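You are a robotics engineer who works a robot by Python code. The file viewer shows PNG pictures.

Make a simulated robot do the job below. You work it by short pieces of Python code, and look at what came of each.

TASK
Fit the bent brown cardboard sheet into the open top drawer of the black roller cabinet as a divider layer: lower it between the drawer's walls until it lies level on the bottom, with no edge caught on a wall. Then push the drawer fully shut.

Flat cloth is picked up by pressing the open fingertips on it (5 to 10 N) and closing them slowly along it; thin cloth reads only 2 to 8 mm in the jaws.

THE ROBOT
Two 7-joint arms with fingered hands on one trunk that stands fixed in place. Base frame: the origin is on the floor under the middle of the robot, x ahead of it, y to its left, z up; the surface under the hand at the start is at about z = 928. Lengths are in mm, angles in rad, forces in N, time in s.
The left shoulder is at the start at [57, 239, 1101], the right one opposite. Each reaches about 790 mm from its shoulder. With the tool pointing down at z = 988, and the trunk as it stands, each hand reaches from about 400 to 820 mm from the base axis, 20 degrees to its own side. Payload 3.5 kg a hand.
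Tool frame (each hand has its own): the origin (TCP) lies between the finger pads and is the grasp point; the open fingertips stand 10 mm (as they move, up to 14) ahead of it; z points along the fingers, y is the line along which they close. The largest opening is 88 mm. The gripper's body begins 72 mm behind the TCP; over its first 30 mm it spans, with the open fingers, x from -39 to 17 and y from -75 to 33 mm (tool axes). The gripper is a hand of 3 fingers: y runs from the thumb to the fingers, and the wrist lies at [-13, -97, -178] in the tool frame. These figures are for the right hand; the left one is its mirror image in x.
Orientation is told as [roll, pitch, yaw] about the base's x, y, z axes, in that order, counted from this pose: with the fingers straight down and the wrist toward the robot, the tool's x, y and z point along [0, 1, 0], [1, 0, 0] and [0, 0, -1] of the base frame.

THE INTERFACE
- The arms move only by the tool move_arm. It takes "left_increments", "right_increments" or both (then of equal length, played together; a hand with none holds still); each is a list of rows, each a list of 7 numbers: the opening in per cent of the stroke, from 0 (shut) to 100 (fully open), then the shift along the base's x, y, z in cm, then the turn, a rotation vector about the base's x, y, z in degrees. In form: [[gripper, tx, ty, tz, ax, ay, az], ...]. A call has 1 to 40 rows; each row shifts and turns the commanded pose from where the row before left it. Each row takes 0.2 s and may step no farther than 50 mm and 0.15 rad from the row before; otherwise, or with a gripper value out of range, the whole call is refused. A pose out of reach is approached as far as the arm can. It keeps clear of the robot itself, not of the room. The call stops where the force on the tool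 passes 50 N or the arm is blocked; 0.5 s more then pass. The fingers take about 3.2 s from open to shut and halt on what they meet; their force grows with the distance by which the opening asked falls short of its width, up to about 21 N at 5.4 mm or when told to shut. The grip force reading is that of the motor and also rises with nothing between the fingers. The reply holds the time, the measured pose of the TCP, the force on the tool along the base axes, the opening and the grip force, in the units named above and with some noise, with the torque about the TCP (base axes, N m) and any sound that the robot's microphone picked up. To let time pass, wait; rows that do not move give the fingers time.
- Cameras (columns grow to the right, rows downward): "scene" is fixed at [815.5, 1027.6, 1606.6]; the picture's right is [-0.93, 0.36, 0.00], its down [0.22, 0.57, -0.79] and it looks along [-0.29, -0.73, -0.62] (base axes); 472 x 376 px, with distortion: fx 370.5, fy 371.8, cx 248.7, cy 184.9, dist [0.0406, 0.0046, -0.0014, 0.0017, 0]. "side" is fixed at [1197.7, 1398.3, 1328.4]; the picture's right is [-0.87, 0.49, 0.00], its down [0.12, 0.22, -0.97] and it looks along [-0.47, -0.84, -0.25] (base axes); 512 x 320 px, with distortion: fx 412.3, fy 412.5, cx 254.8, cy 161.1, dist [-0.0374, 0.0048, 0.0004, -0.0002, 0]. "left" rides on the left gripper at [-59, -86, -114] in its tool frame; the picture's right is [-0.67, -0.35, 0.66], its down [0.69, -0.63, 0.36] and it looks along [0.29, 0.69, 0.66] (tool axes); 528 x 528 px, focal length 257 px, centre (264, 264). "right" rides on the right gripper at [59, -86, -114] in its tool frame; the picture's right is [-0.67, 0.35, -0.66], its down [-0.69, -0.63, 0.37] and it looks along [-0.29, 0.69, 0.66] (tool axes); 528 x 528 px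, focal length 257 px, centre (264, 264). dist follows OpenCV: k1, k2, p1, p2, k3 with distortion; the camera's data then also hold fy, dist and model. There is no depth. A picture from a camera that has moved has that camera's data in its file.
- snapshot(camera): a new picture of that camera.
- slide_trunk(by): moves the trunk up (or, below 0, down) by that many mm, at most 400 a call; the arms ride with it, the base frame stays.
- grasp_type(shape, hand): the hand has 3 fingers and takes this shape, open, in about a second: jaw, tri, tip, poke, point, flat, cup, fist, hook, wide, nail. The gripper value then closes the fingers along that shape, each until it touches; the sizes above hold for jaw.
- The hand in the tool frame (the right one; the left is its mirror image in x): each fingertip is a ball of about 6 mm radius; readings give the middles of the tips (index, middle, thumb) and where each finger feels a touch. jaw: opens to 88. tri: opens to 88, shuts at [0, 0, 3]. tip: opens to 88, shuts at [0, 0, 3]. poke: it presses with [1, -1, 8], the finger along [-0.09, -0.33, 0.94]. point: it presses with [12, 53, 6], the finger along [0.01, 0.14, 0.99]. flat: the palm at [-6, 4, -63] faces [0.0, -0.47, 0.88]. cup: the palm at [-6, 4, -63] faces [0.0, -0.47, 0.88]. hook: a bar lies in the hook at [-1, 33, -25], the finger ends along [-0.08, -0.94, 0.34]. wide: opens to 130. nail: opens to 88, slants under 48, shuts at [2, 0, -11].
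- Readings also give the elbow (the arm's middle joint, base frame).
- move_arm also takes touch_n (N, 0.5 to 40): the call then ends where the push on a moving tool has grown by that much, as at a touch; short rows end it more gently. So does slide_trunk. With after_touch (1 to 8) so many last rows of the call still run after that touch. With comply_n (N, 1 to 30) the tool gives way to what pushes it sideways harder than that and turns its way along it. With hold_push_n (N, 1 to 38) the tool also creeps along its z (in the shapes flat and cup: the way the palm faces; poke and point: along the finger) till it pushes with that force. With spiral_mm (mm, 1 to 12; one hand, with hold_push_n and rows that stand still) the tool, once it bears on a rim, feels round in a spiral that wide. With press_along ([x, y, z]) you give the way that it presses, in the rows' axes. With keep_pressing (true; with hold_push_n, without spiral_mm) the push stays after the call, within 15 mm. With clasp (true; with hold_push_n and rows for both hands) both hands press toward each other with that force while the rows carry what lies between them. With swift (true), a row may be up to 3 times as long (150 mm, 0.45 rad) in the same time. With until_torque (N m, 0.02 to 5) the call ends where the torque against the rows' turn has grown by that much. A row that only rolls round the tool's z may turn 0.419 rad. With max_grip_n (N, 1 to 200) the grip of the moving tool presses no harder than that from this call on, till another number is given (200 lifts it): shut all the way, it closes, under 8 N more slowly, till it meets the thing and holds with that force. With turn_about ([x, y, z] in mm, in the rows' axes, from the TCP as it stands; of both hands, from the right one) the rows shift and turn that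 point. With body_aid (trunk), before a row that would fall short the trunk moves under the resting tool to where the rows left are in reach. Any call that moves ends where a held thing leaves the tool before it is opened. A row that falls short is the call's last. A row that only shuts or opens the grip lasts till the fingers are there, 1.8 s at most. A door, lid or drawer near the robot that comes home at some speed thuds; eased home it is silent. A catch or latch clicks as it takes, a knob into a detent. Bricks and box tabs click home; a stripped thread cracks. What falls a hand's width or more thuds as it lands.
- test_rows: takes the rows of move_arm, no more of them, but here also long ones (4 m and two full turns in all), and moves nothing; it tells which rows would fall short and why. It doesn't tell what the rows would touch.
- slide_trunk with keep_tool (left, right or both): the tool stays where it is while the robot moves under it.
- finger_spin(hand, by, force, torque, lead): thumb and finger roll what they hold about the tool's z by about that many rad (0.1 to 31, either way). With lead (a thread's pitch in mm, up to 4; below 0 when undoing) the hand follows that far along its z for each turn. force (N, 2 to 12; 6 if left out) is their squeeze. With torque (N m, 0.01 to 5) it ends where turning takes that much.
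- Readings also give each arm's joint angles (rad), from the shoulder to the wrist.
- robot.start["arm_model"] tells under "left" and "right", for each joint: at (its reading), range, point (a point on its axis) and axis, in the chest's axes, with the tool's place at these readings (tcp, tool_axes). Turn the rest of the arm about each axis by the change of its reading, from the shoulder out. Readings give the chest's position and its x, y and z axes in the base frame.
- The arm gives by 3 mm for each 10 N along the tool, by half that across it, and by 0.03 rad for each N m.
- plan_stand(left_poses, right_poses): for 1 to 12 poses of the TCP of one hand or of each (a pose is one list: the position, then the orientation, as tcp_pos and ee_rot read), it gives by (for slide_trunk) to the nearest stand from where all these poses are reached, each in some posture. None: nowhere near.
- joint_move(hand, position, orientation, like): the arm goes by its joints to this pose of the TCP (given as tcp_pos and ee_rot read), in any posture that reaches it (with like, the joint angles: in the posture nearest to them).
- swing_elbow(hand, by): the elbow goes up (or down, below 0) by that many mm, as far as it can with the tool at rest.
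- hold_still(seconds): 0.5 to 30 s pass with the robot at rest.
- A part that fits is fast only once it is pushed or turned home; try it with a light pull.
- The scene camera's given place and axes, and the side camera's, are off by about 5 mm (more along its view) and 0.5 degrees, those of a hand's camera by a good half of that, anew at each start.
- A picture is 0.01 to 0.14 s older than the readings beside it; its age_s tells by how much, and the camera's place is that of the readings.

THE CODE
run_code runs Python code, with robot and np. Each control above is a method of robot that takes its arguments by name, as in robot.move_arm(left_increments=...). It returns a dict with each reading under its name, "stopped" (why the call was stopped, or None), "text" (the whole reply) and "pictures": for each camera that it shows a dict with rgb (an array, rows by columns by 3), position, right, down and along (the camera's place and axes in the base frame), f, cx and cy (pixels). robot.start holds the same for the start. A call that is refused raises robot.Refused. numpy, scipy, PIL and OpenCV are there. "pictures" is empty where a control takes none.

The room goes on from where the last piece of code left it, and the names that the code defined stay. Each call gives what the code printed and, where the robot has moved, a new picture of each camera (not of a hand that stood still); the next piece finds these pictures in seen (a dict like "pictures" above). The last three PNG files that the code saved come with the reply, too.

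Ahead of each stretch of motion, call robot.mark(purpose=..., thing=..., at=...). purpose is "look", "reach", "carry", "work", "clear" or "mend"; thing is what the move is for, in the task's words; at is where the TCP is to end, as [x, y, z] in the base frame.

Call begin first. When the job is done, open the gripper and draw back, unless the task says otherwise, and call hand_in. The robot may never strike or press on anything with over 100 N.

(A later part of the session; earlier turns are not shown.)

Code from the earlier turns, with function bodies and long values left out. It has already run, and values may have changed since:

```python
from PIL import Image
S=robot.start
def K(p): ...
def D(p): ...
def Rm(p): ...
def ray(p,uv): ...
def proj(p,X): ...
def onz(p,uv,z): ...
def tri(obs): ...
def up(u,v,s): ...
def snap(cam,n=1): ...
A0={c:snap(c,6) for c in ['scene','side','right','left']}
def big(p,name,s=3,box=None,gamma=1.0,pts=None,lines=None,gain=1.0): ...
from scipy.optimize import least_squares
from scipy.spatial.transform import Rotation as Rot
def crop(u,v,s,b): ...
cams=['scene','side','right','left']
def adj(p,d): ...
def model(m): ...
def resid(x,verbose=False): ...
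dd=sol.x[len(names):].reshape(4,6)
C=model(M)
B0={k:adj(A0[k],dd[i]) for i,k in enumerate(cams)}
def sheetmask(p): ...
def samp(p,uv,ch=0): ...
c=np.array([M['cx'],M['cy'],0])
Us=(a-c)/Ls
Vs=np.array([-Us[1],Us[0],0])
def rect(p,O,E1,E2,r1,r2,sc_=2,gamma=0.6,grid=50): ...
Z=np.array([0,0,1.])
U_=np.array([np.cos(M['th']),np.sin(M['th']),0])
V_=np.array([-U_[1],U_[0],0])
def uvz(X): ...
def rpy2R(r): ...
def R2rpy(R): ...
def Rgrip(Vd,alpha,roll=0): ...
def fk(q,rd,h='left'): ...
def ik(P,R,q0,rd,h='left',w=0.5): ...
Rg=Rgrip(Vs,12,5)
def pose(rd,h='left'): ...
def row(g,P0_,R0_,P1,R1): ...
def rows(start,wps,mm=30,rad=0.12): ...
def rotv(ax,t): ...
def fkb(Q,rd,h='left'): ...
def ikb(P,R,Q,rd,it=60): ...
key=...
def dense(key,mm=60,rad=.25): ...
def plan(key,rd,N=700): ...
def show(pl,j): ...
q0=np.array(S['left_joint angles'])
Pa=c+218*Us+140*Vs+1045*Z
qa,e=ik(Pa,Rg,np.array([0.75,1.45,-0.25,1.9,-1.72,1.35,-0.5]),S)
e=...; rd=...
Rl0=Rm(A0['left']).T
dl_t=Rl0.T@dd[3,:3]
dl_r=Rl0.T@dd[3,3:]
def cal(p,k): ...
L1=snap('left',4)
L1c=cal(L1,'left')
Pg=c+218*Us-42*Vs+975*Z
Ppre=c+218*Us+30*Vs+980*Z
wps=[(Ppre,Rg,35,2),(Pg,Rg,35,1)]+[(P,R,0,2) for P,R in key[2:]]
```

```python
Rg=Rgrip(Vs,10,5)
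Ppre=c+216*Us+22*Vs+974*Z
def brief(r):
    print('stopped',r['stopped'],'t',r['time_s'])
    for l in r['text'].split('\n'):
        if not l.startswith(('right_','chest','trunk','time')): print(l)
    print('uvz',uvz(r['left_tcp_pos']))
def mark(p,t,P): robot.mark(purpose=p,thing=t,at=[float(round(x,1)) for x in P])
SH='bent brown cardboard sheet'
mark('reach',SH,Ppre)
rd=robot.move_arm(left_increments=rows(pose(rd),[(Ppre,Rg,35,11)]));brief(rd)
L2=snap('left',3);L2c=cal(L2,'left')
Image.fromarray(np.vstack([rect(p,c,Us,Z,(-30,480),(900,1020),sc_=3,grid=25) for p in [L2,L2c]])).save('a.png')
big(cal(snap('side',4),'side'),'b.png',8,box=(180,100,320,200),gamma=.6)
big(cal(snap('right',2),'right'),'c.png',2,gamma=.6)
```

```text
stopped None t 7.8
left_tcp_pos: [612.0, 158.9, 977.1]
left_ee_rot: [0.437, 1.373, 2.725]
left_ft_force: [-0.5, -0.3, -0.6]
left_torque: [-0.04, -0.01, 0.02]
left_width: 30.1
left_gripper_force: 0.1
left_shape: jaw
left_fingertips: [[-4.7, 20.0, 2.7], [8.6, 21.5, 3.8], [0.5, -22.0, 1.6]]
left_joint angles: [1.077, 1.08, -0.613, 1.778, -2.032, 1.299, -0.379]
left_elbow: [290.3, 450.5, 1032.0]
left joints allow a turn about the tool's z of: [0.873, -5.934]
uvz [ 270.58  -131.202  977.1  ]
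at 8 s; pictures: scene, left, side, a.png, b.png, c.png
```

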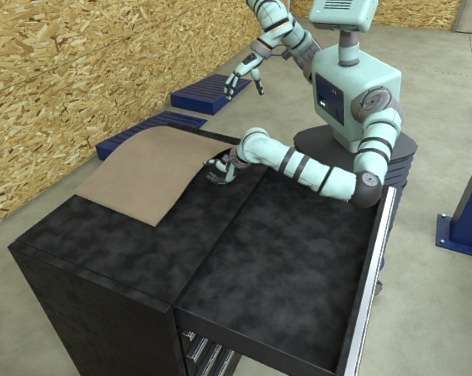

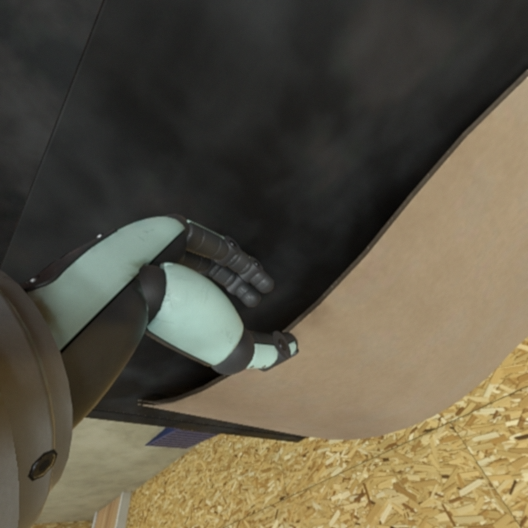

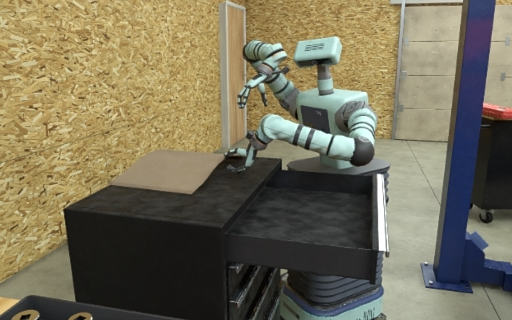

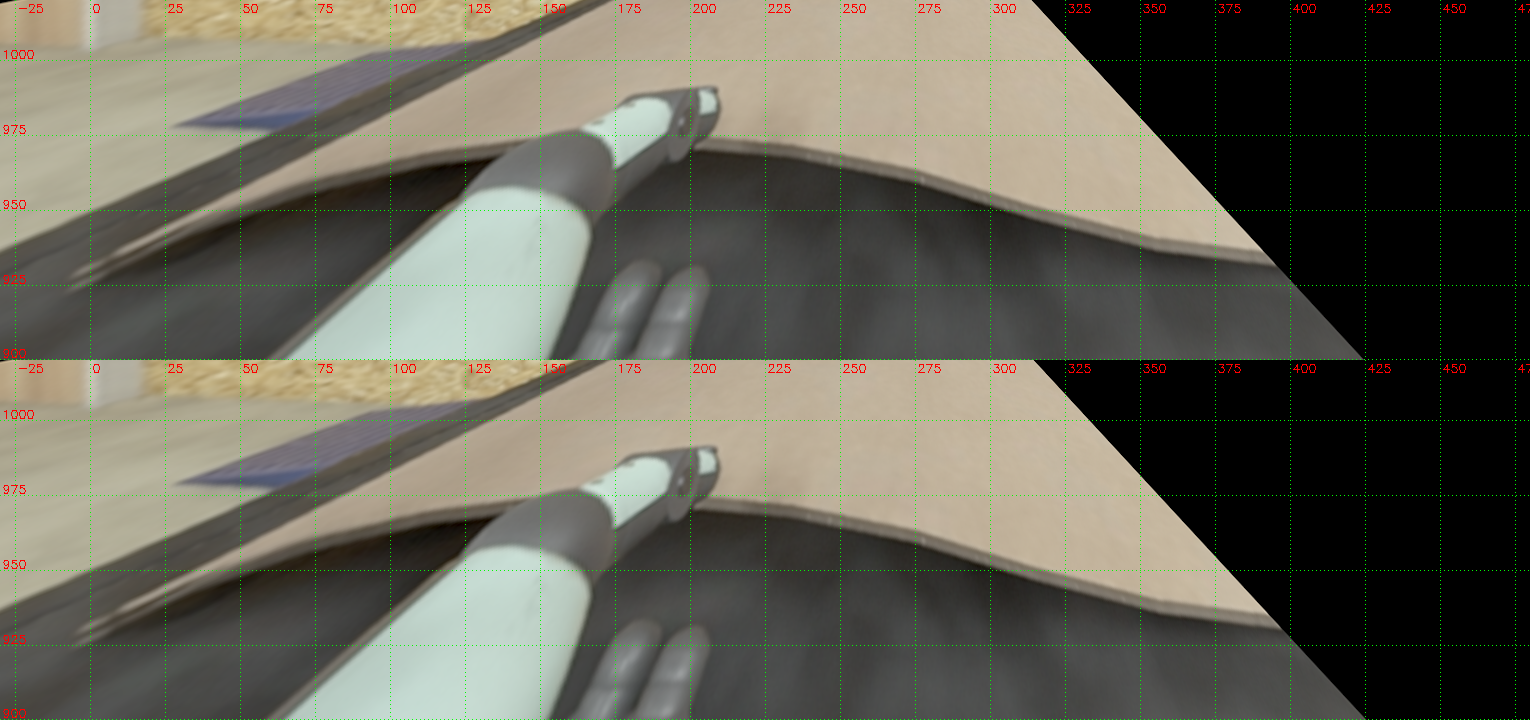

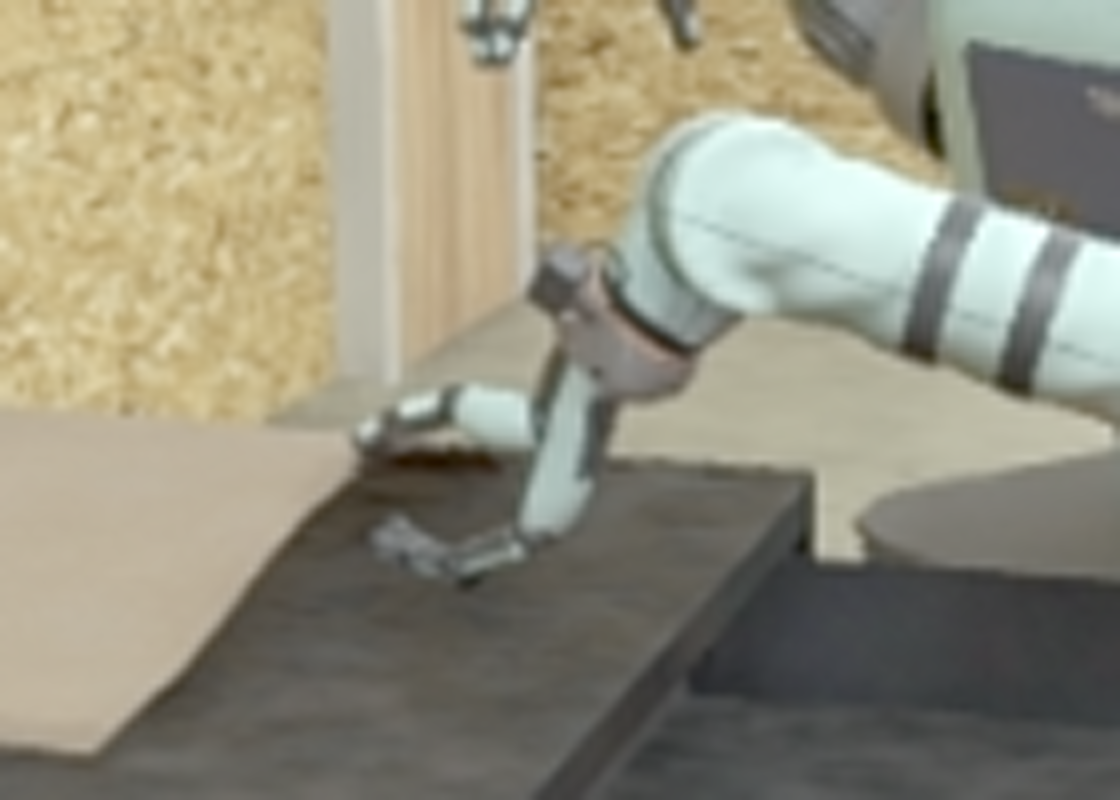

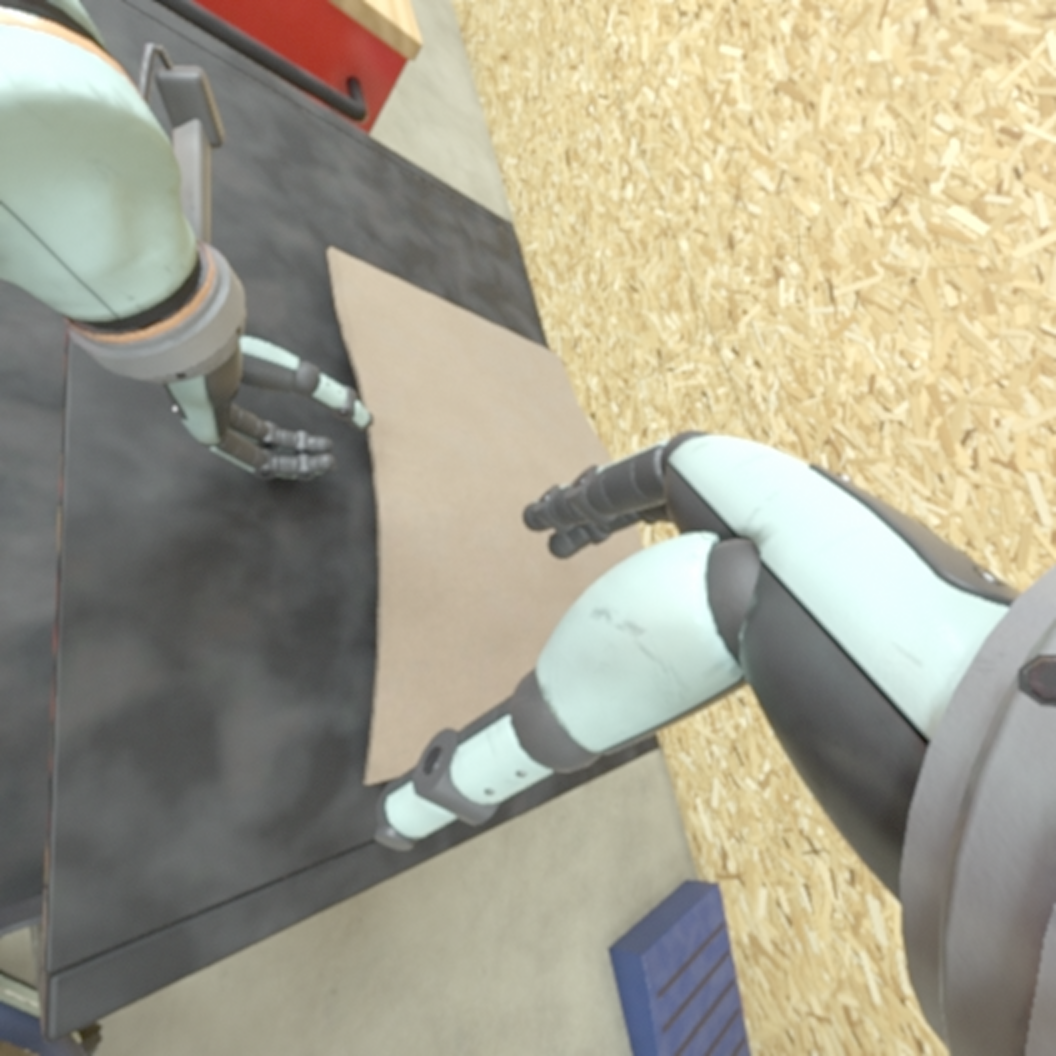

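```python
sdn=cal(snap('side',6),'side');scn=cal(snap('scene',6),'scene');rcn=cal(snap('right',3),'right')
P,R=pose(rd)
ims=[rect(p,P+xo*R[:,0],-R[:,2],-R[:,1],(-30,220),(-60,160),sc_=3,gamma=.6,grid=20) for p,xo in [(sdn,-5),(rcn,10)]]
Image.fromarray(np.hstack(ims)).save('a.png')
for nm,o in [('idxPIP',[(sdn,crop(455,565,8,(180,100))),(rcn,up(270,434,2)),(L2c,(226,249))]),('thIP',[(sdn,crop(395,417,8,(180,100))),(rcn,up(349,401,2)),(L2c,(282,344))]),('thMP',[(sdn,crop(455,405,8,(180,100))),(rcn,up(307,376,2))])]:
    X,e=tri(o);print(nm,R.T@(X-P),X,e)
```

```text
idxPIP [ -7.532  34.484 -29.983] [592.2 189.  948. ] [[0.5, -0.3], [-1.1, 1.0], [5.4, -0.0]]
thIP [ -1.875 -28.42  -13.424] [ 609.9  167.9 1007.2] [[0.2, 0.6], [-0.8, -0.2], [2.5, 5.5]]
thMP [ -2.935 -33.055 -42.316] [ 593.   189.8 1016.8] [[0.0, 0.0], [0.0, -0.0]]
at 8 s; pictures: a.png
```

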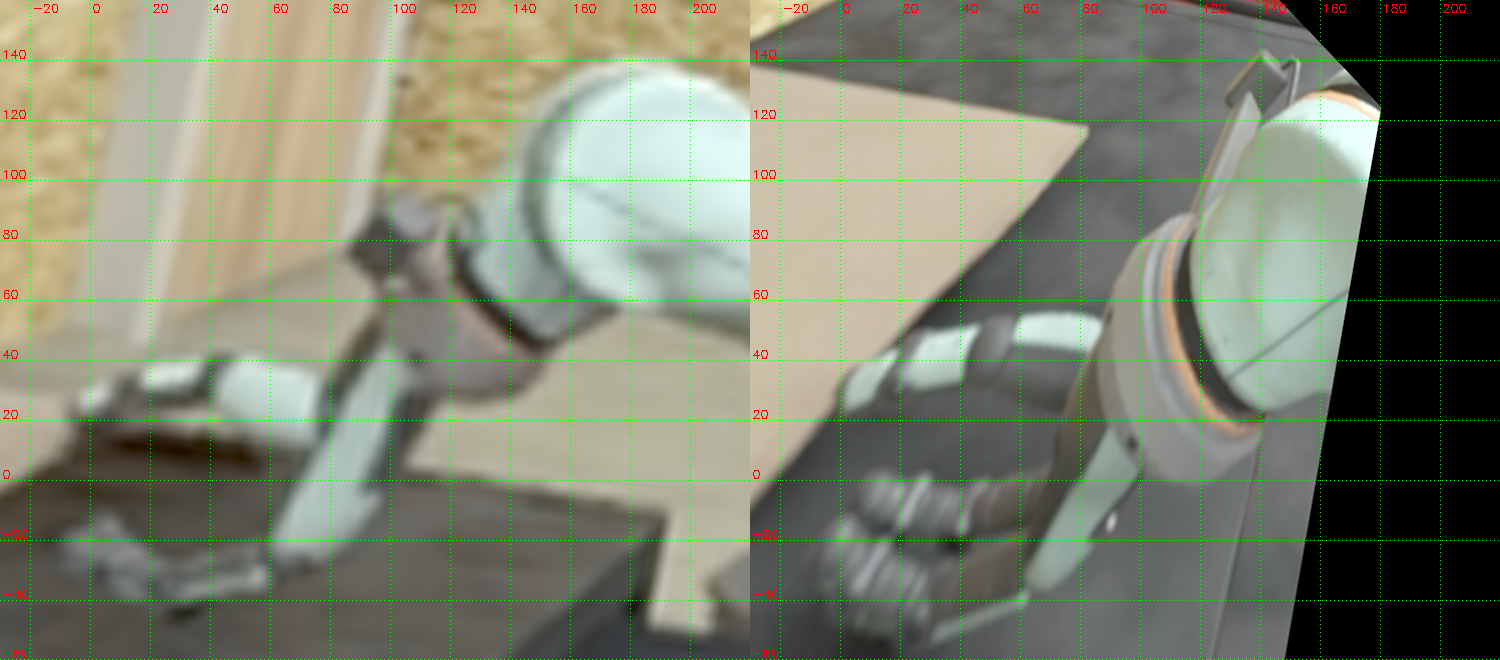

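```python
Pg=c+216*Us-50*Vs+972*Z
mark('reach',SH,Pg)
P,R=pose(rd)
Pm=c+216*Us+4*Vs+973*Z
rd=robot.move_arm(left_increments=rows((P,R),[(Pm,Rg,28,2),(Pg,Rg,28,4)]));brief(rd)
if rd['stopped'] is None and np.linalg.norm(rd['left_ft_force'])<5:
    rd=robot.move_arm(left_increments=[[0,0,0,0,0,0,0]]*3);brief(rd)
big(cal(snap('side',4),'side'),'b.png',6,box=(90,100,320,215),gamma=.6)
big(cal(snap('right',2),'right'),'c.png',2,gamma=.6)
```

```text
stopped None t 9.5
left_tcp_pos: [660.2, 102.7, 972.5]
left_ee_rot: [0.479, 1.38, 2.775]
left_ft_force: [0.2, 0.2, 0.5]
left_torque: [0.01, 0.0, -0.02]
left_width: 25.7
left_gripper_force: 0.1
left_shape: jaw
left_fingertips: [[-5.3, 18.0, 2.6], [9.8, 17.4, 4.0], [-0.1, -18.5, 2.6]]
left_joint angles: [1.232, 0.88, -0.719, 1.557, -2.107, 1.285, -0.374]
left_elbow: [334.5, 398.0, 1031.7]
left joints allow a turn about the tool's z of: [0.873, -6.109]
uvz [ 264.821 -205.016  972.5  ]
stopped None t 11.4
left_tcp_pos: [661.1, 103.2, 972.5]
left_ee_rot: [0.478, 1.382, 2.774]
left_ft_force: [0.1, 0.7, 1.7]
left_mean force: [0.26, 0.16, 0.34]
left_torque: [-0.01, -0.01, 0.03]
left_width: 0.0
left_gripper_force: 21.3
left_shape: jaw
left_fingertips: [[-5.0, 2.5, 2.8], [10.6, 2.9, 3.6], [0.3, -8.8, 2.2]]
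left_touch: [[-5.1, -0.5, 2.2], [9.5, -0.8, 2.5], [1.0, -4.8, 1.7]]
left_joint angles: [1.232, 0.881, -0.717, 1.557, -2.107, 1.285, -0.374]
left_elbow: [334.5, 398.0, 1031.7]
left joints allow a turn about the tool's z of: [0.873, -6.109]
uvz [ 265.81 -205.3   972.5 ]
at 11 s; pictures: scene, left, side, b.png, c.png
```

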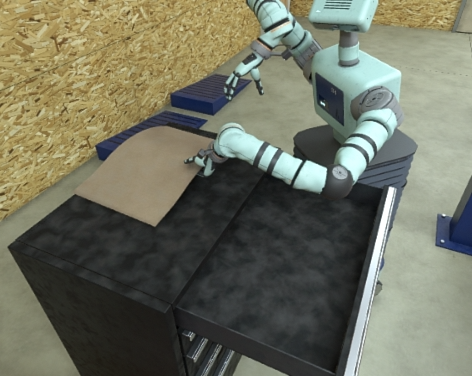

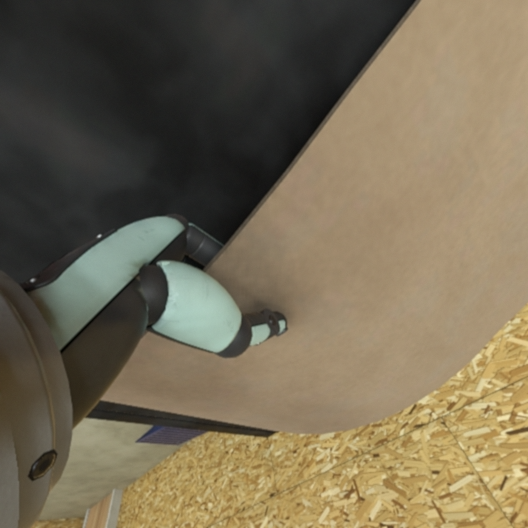

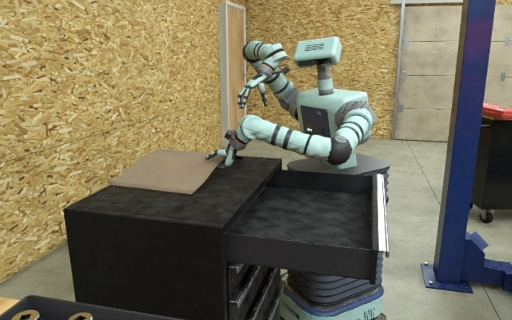

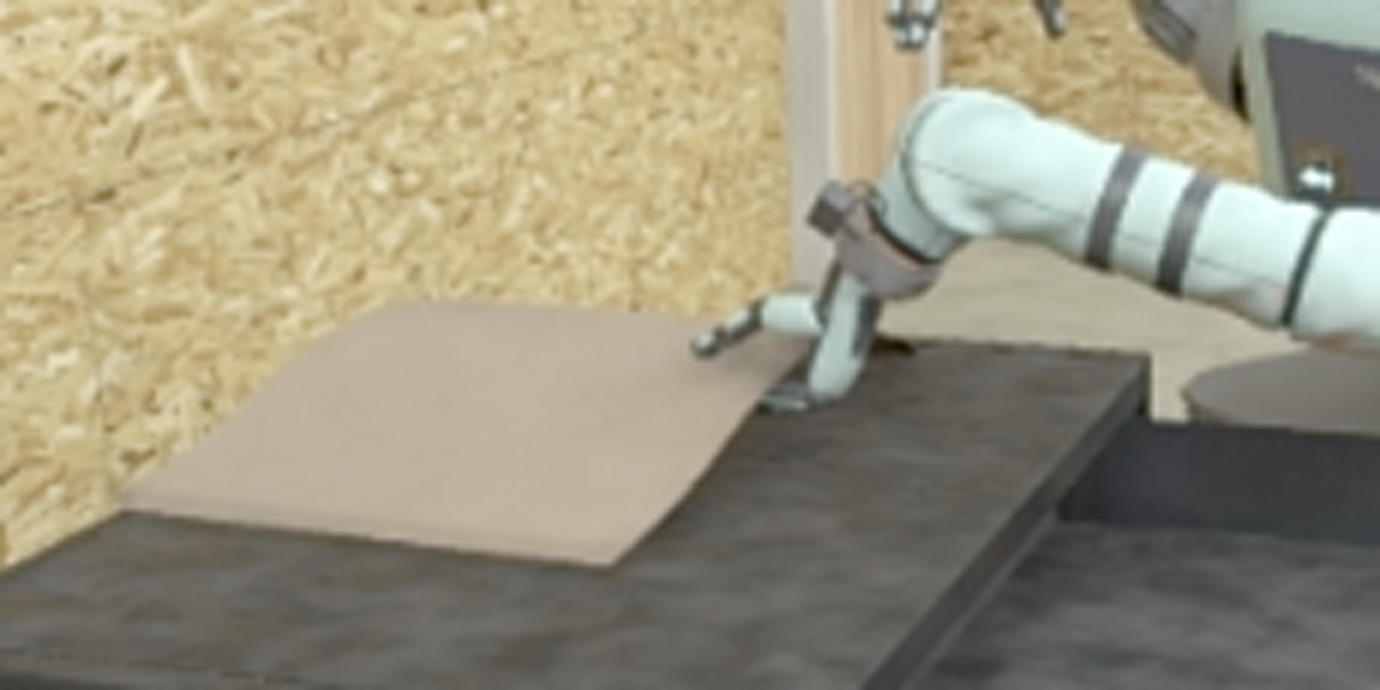

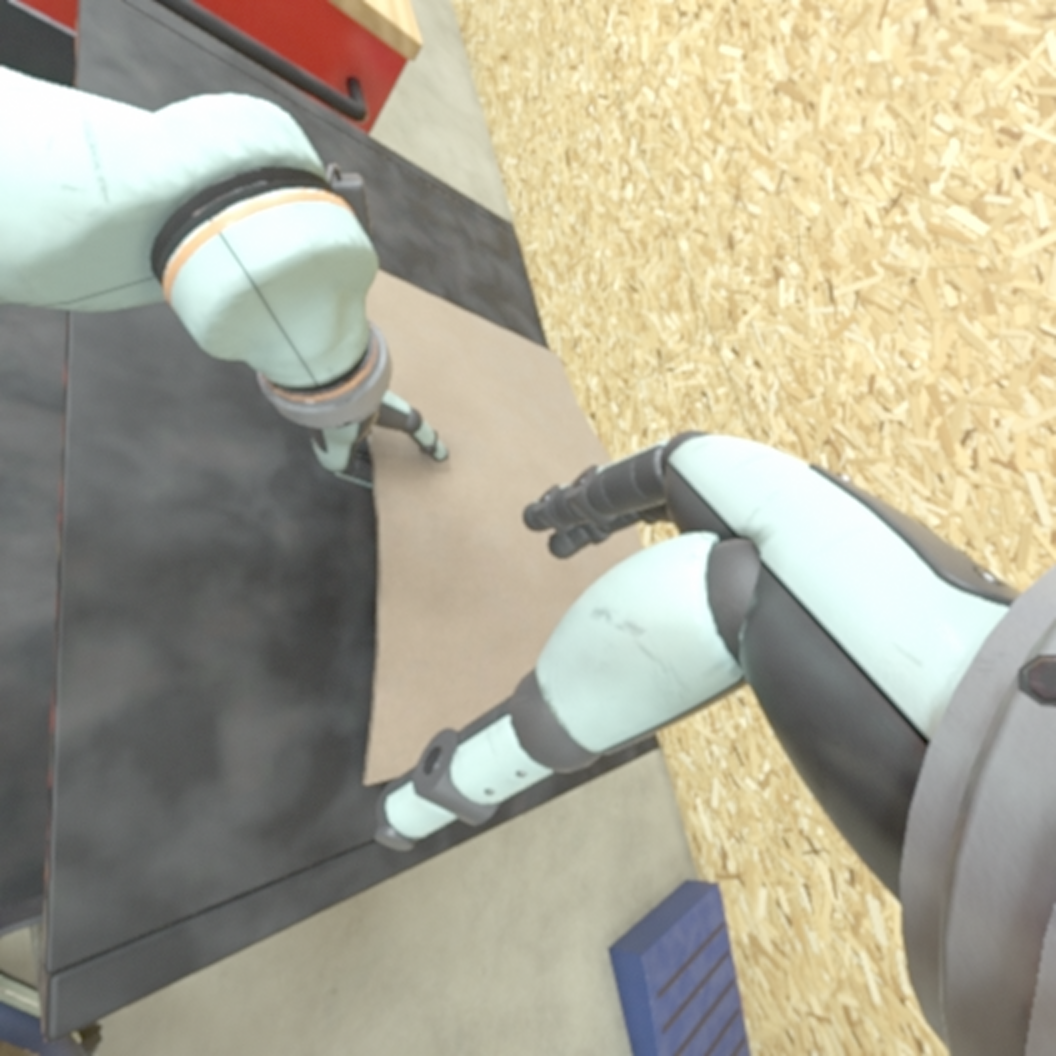

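```python
Pg_m,Rg_m=pose(rd)
Pl=Pg+88*Z+15*Vs;Rl=Rgrip(Vs,-3,5)
mark('carry',SH,Pl)
rd=robot.move_arm(left_increments=rows(pose(rd),[(Pg+10*Z,Rgrip(Vs,8,5),0,2),(Pl,Rl,0,8)]));brief(rd)
sdn=cal(snap('side',4),'side');scn=cal(snap('scene',4),'scene');rcn=cal(snap('right',2),'right')
big(scn,'a.png',5,box=(40,60,300,260),gamma=.6)
big(sdn,'b.png',6,box=(90,90,320,215),gamma=.6)
big(rcn,'c.png',2,gamma=.6)
```

```text
stopped None t 13.8
left_tcp_pos: [650.0, 115.7, 1060.9]
left_ee_rot: [2.049, 1.461, -1.94]
left_ft_force: [0.2, 0.0, -0.5]
left_torque: [0.02, 0.05, 0.02]
left_width: 0.6
left_gripper_force: 20.6
left_shape: jaw
left_fingertips: [[-5.3, 2.4, 2.3], [7.0, 3.4, 2.2], [-1.6, -9.0, 2.0]]
left_touch: [[-4.5, -0.1, 2.8], [7.5, -0.8, 3.9], [-1.3, -5.2, 1.4]]
left_joint angles: [1.185, 0.942, -0.529, 1.676, -2.051, 1.223, -0.33]
left_elbow: [321.5, 420.1, 1035.4]
left joints allow a turn about the tool's z of: [0.873, -5.934]
uvz [ 266.823 -188.614 1060.9  ]
at 14 s; pictures: scene, left, side, a.png, b.png, c.png
```

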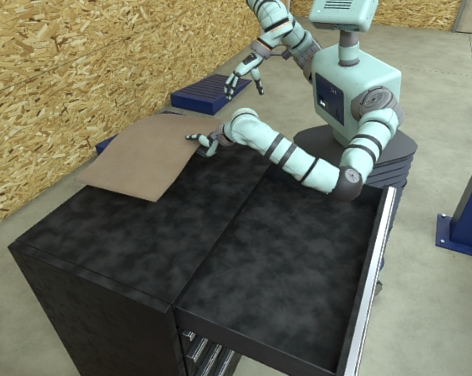

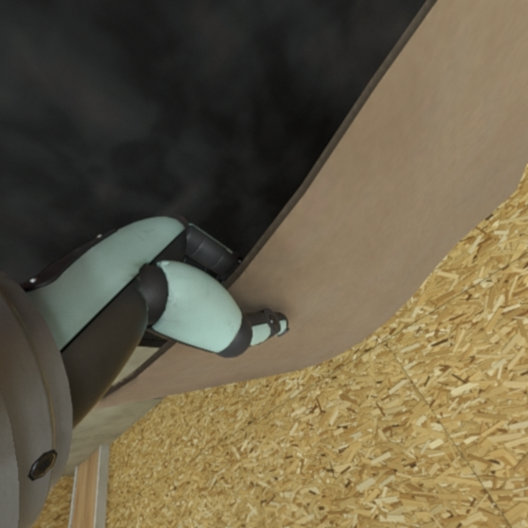

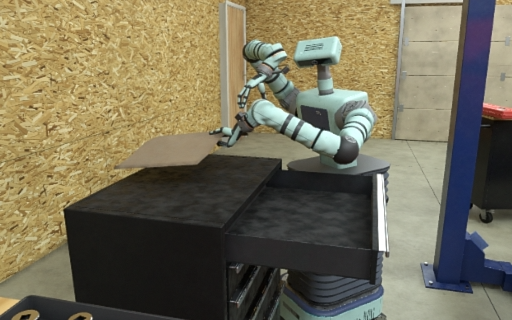

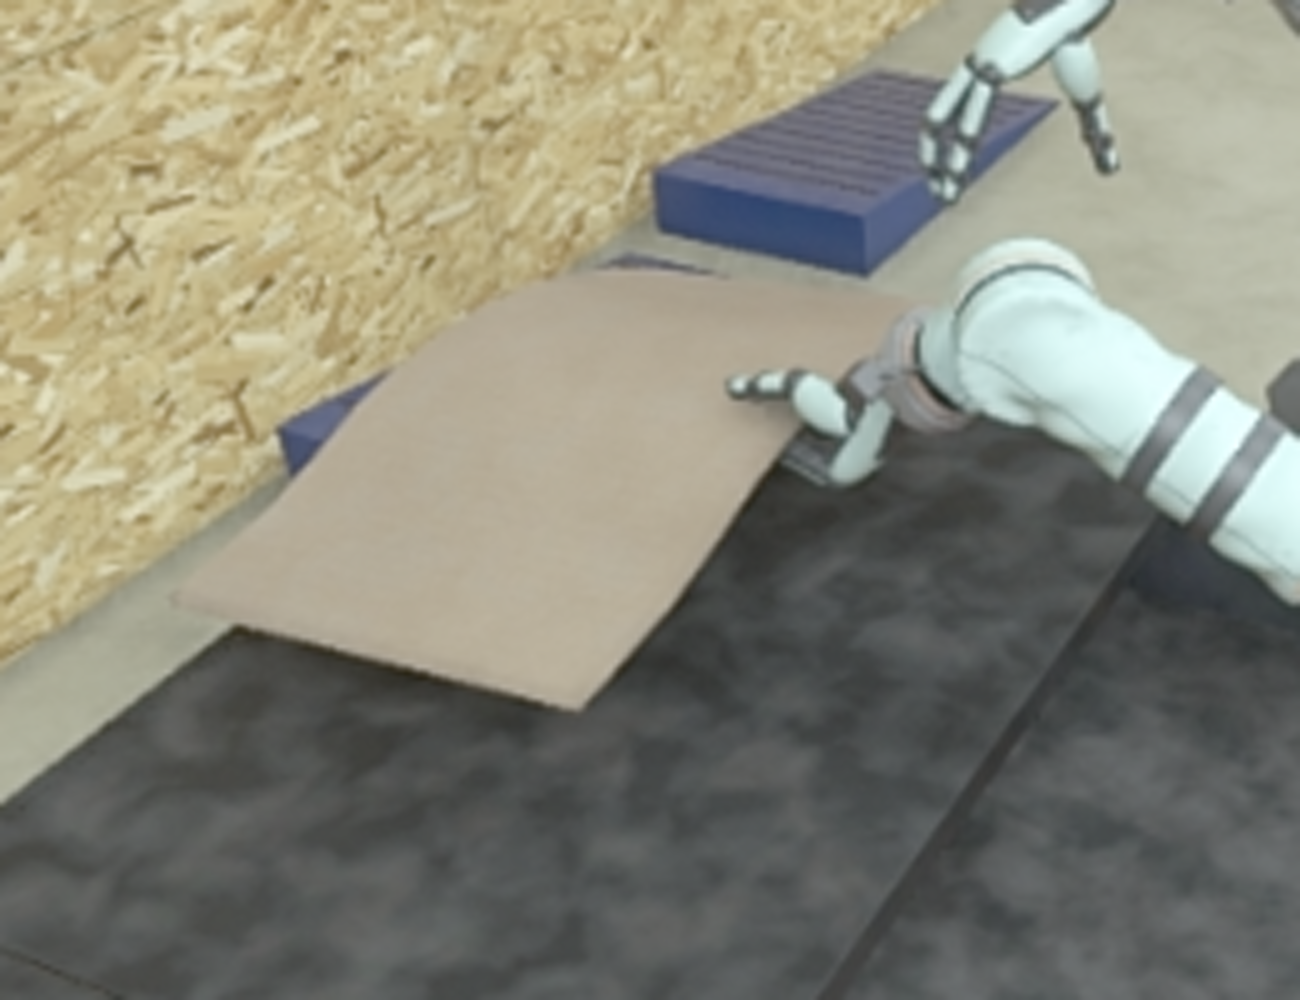

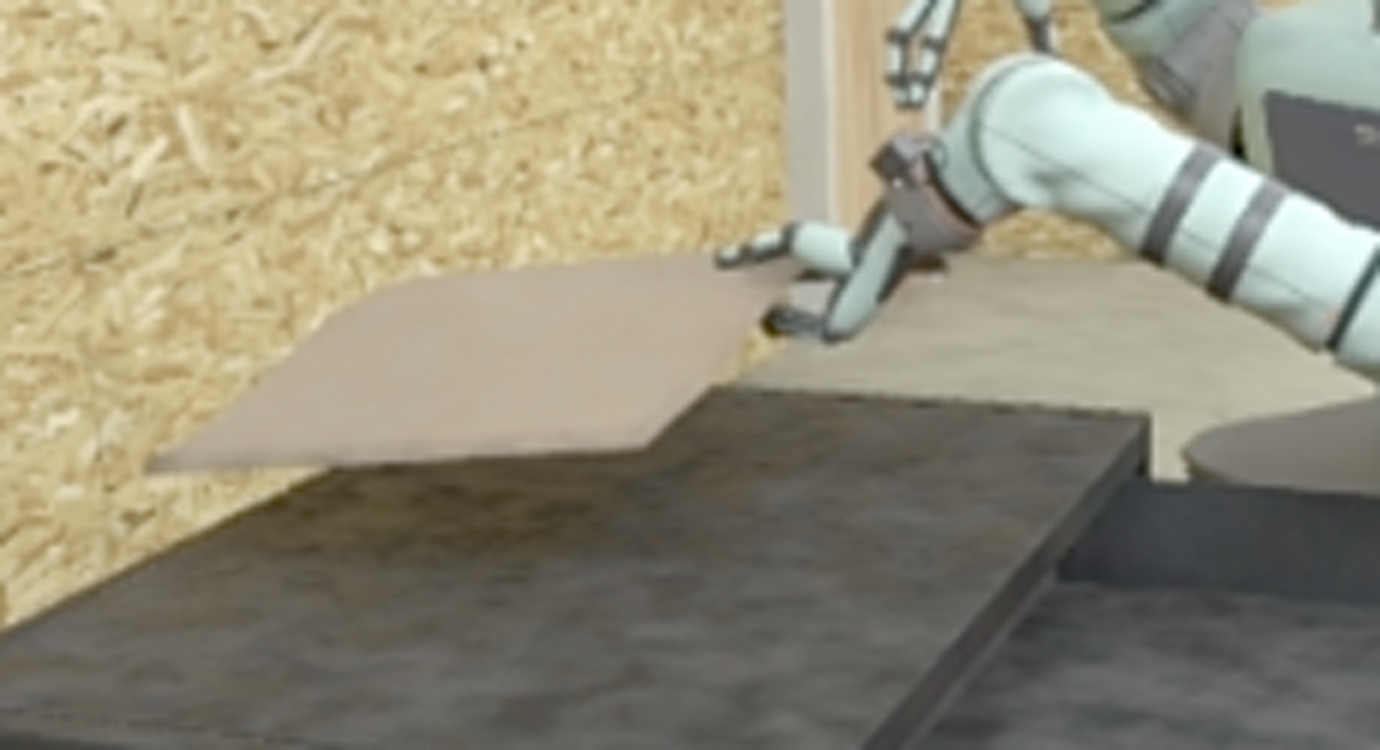

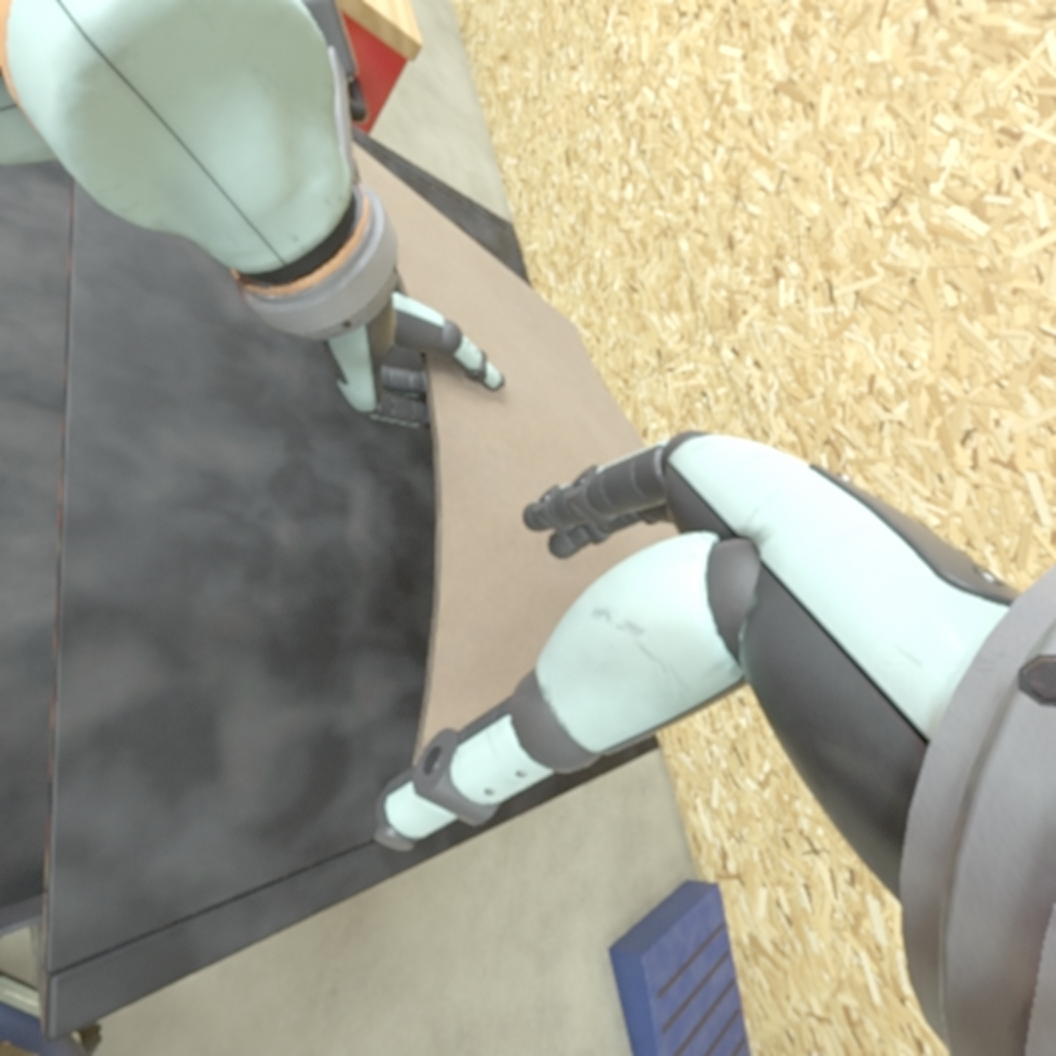

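```python
prof=np.array([[-3,2],[35,18],[74,31],[113,41],[154,46],[195,46],[236,42],[276,33],[315,21],[355,11],[396,6.5],[440,2]],float)
def sheet_pts(T):
    R,t=T
    f=np.c_[prof[:,0],0*prof[:,0],prof[:,1]];bk=f+[0,-299,0]
    return f@R.T+t,bk@R.T+t
def outline(T):
    f,bk=sheet_pts(T);return [np.vstack([f,bk[::-1],f[:1]])]
Rc=np.array([U_,V_,Z]).T
T0=(np.array([Us,Vs,Z]).T,c+927*Z)
g_s=T0[0].T@(Pg_m-T0[1])
corn={'nf':[-3,0,2],'ff':[440,0,2],'nb':[-3,-299,2],'fb':[440,-299,2]}
def fitsheet(obs,Tinit,tcp=None):
    def mk(x): return Rot.from_rotvec(x[:3]).as_matrix()@Tinit[0],Tinit[1]+x[3:]
    def f(x):
        R,t=mk(x);r=[]
        for k,p,uv in obs: r+=list(proj(p,R@corn[k]+t)[0]-uv)
        if tcp is not None: r+=list((R@g_s+t-tcp)/2.5)
        return np.array(r)
    s=least_squares(f,np.zeros(6),x_scale='jac');T=mk(s.x)
    print('res',s.fun.round(1));print('angles about u,v,z',np.degrees(Rot.from_matrix(Rc.T@T[0]).as_euler('xyz')))
    for k in corn: print(k,uvz(T[0]@corn[k]+T[1]).round(1))
    return T
P,R=pose(rd)
obs=[('ff',scn,crop(582,713,5,(40,60))),('fb',scn,crop(168,603,5,(40,60))),('ff',sdn,crop(646,449,6,(90,90))),('fb',sdn,crop(143,472,6,(90,90)))]
T1=fitsheet(obs,(T0[0],T0[1]+P-Pg_m),P)
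big(scn,'a.png',4,box=(40,60,300,260),gamma=.6,lines=outline(T1))
big(cal(snap('left',2),'left'),'b.png',2,gamma=.6,lines=outline(T1))
big(rcn,'c.png',2,gamma=.6,lines=outline(T1))
```

```text
res [ 0.3 -0.3 -0.2 -0.3 -0.2  0.1 -0.   0.4  0.   0.2 -0. ]
angles about u,v,z [ 7.297  1.156 -3.512]
nf [  51.8 -118.4 1028.7]
ff [ 493.9 -145.5 1019.7]
nb [  32.9 -414.4  990.7]
fb [ 475.  -441.5  981.7]
at 14 s; pictures: a.png, b.png, c.png
```

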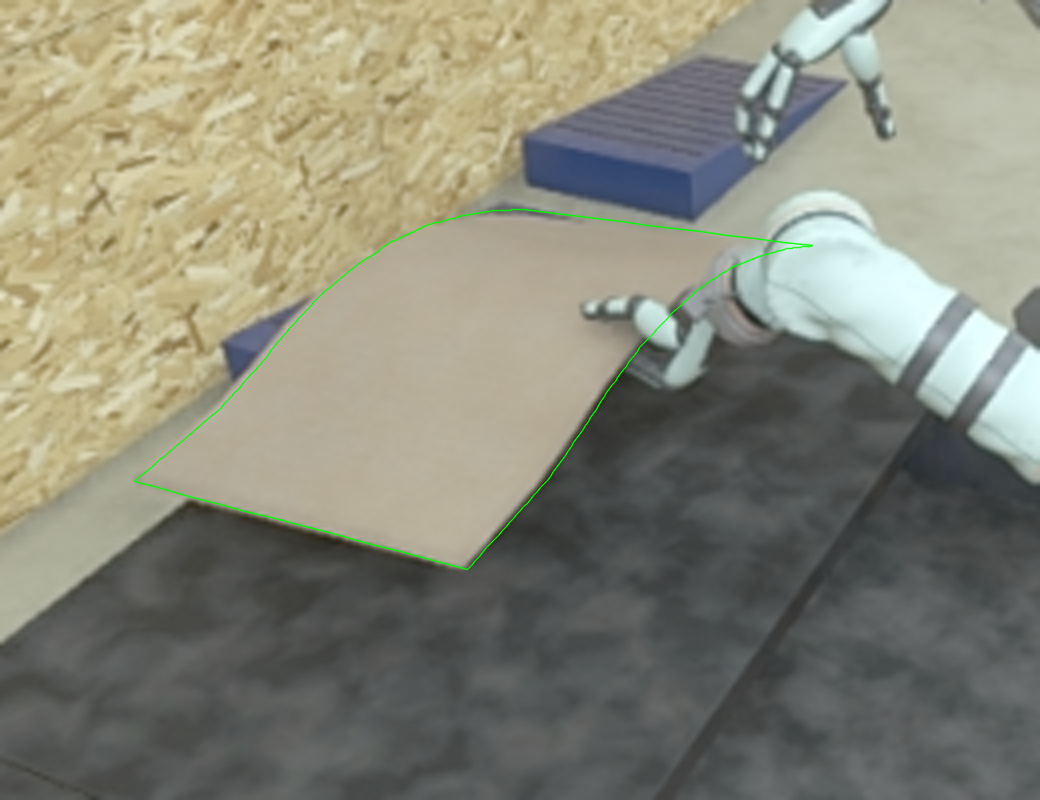

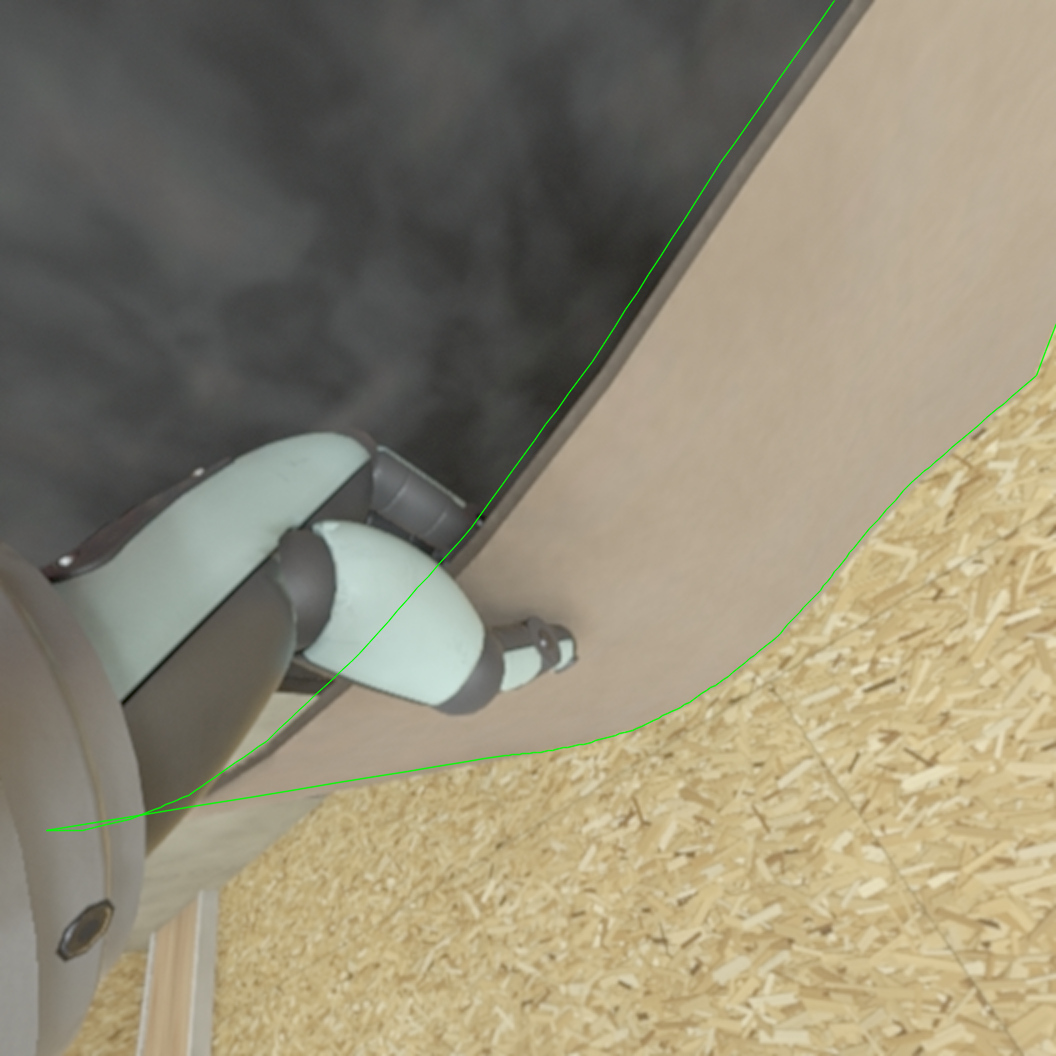

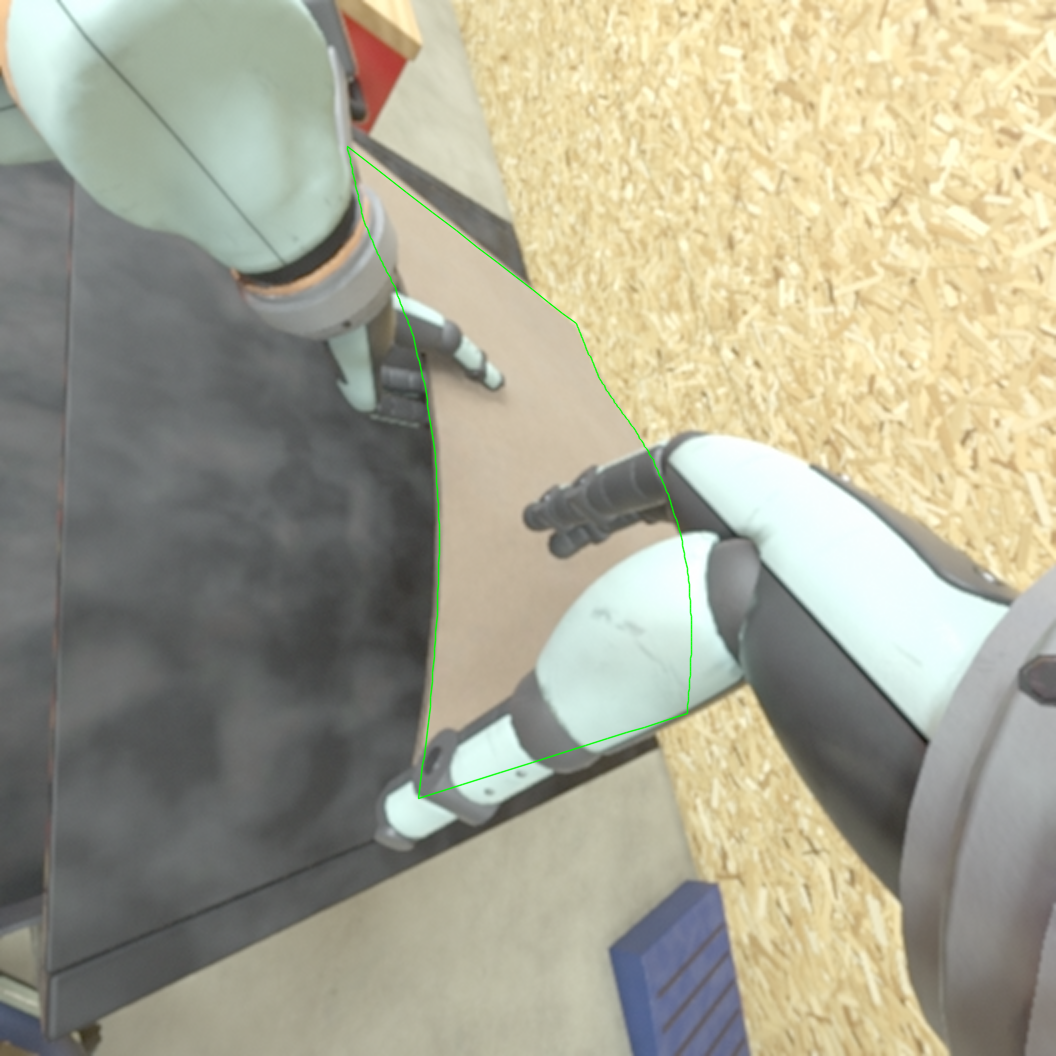

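```python
from scipy.interpolate import PchipInterpolator
def flow(start,wps,n,grip):
    Ps=np.array([start[0]]+[w[0] for w in wps]);Rs=[start[1]]+[w[1] for w in wps]
    rv=np.array([Rot.from_matrix(r@Rs[0].T).as_rotvec() for r in Rs])
    d=np.r_[0,np.cumsum(np.linalg.norm(np.diff(np.c_[Ps,150*rv],axis=0),axis=1))]
    f=PchipInterpolator(d,np.c_[Ps,rv])
    w=np.minimum(1,np.minimum(np.arange(1,n+1),np.arange(n,0,-1))/3.5);s=np.r_[0,np.cumsum(w)]/w.sum()*d[-1]
    X=f(s);RR=[Rot.from_rotvec(x[3:]).as_matrix() for x in X]
    g=np.broadcast_to(grip,n)
    return [row(g[i],X[i,:3],RR[i],X[i+1,:3],RR[i+1]) for i in range(n)]
PA=C(345,268,1025);RA=Rgrip(V_,3,4)
PB=C(345,260,958);RB=Rgrip(V_,7,4)
PC=C(345,210,930);RC=Rgrip(V_,7,4)
PD=C(345,208,865);RD=Rgrip(V_,10,5)
rr=flow(pose(rd),[(C(335,200,1058),Rgrip(V_,-2,4)),(PA,RA)],20,0)
print(robot.test_rows(left_increments=rr+rows((PA,RA),[(PB,RB,0,2),(PC,RC,0,2),(PD,RD,0,2),(C(345,268,880),Rgrip(V_,50,0),30,5),(C(345,290,950),Rgrip(V_,50,0),30,2)]))['text'])
mark('carry',SH,PA)
rd=robot.move_arm(left_increments=rr);brief(rd)
sdn=cal(snap('side',4),'side');scn=cal(snap('scene',4),'scene');ln=cal(snap('left',2),'left')
P1_,R1_=P,R
def carried(T,pa,pb):
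    dR=pb[1]@pa[1].T;return dR@T[0],pb[0]+dR@(T[1]-pa[0])
T2=carried(T1,(P1_,R1_),pose(rd))
for k in corn: print(k,uvz(T2[0]@corn[k]+T2[1]).round(1))
big(scn,'a.png',4,box=(150,100,450,376),gamma=.6,lines=outline(T2))
big(sdn,'b.png',6,box=(200,100,440,295),gamma=.6,lines=outline(T2))
big(ln,'c.png',2,gamma=.6,lines=outline(T2))
```

```text
every row is in reach
left fingertips at the last pose, as now bent (base frame): [[370.0, 513.0, 945.0], [361.0, 505.0, 945.0], [373.0, 504.0, 953.0]]
stopped None t 18.2
left_tcp_pos: [382.3, 495.1, 1023.5]
left_ee_rot: [0.929, 1.494, -2.992]
left_ft_force: [0.3, -0.1, -0.4]
left_torque: [0.08, 0.09, 0.02]
left_width: 0.0
left_gripper_force: 21.3
left_shape: jaw
left_fingertips: [[-5.3, 2.4, 2.3], [8.2, 3.1, 2.6], [-0.9, -8.3, 1.9]]
left_touch: [[-4.9, 0.2, 2.2], [7.6, -0.6, 3.3], [-0.9, -4.7, 0.4]]
left_joint angles: [-0.426, 1.218, 0.955, 1.761, -1.552, 1.712, -1.389]
left_elbow: [-5.0, 529.8, 1035.7]
left joints allow a turn about the tool's z of: [1.92, -4.712]
uvz [ 346.442  268.845 1023.5  ]
nf [128.6 328.3 989. ]
ff [571.5 329.7 996.1]
nb [130.5  36.8 922.7]
fb [573.5  38.2 929.7]
at 18 s; pictures: scene, left, side, a.png, b.png, c.png
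```

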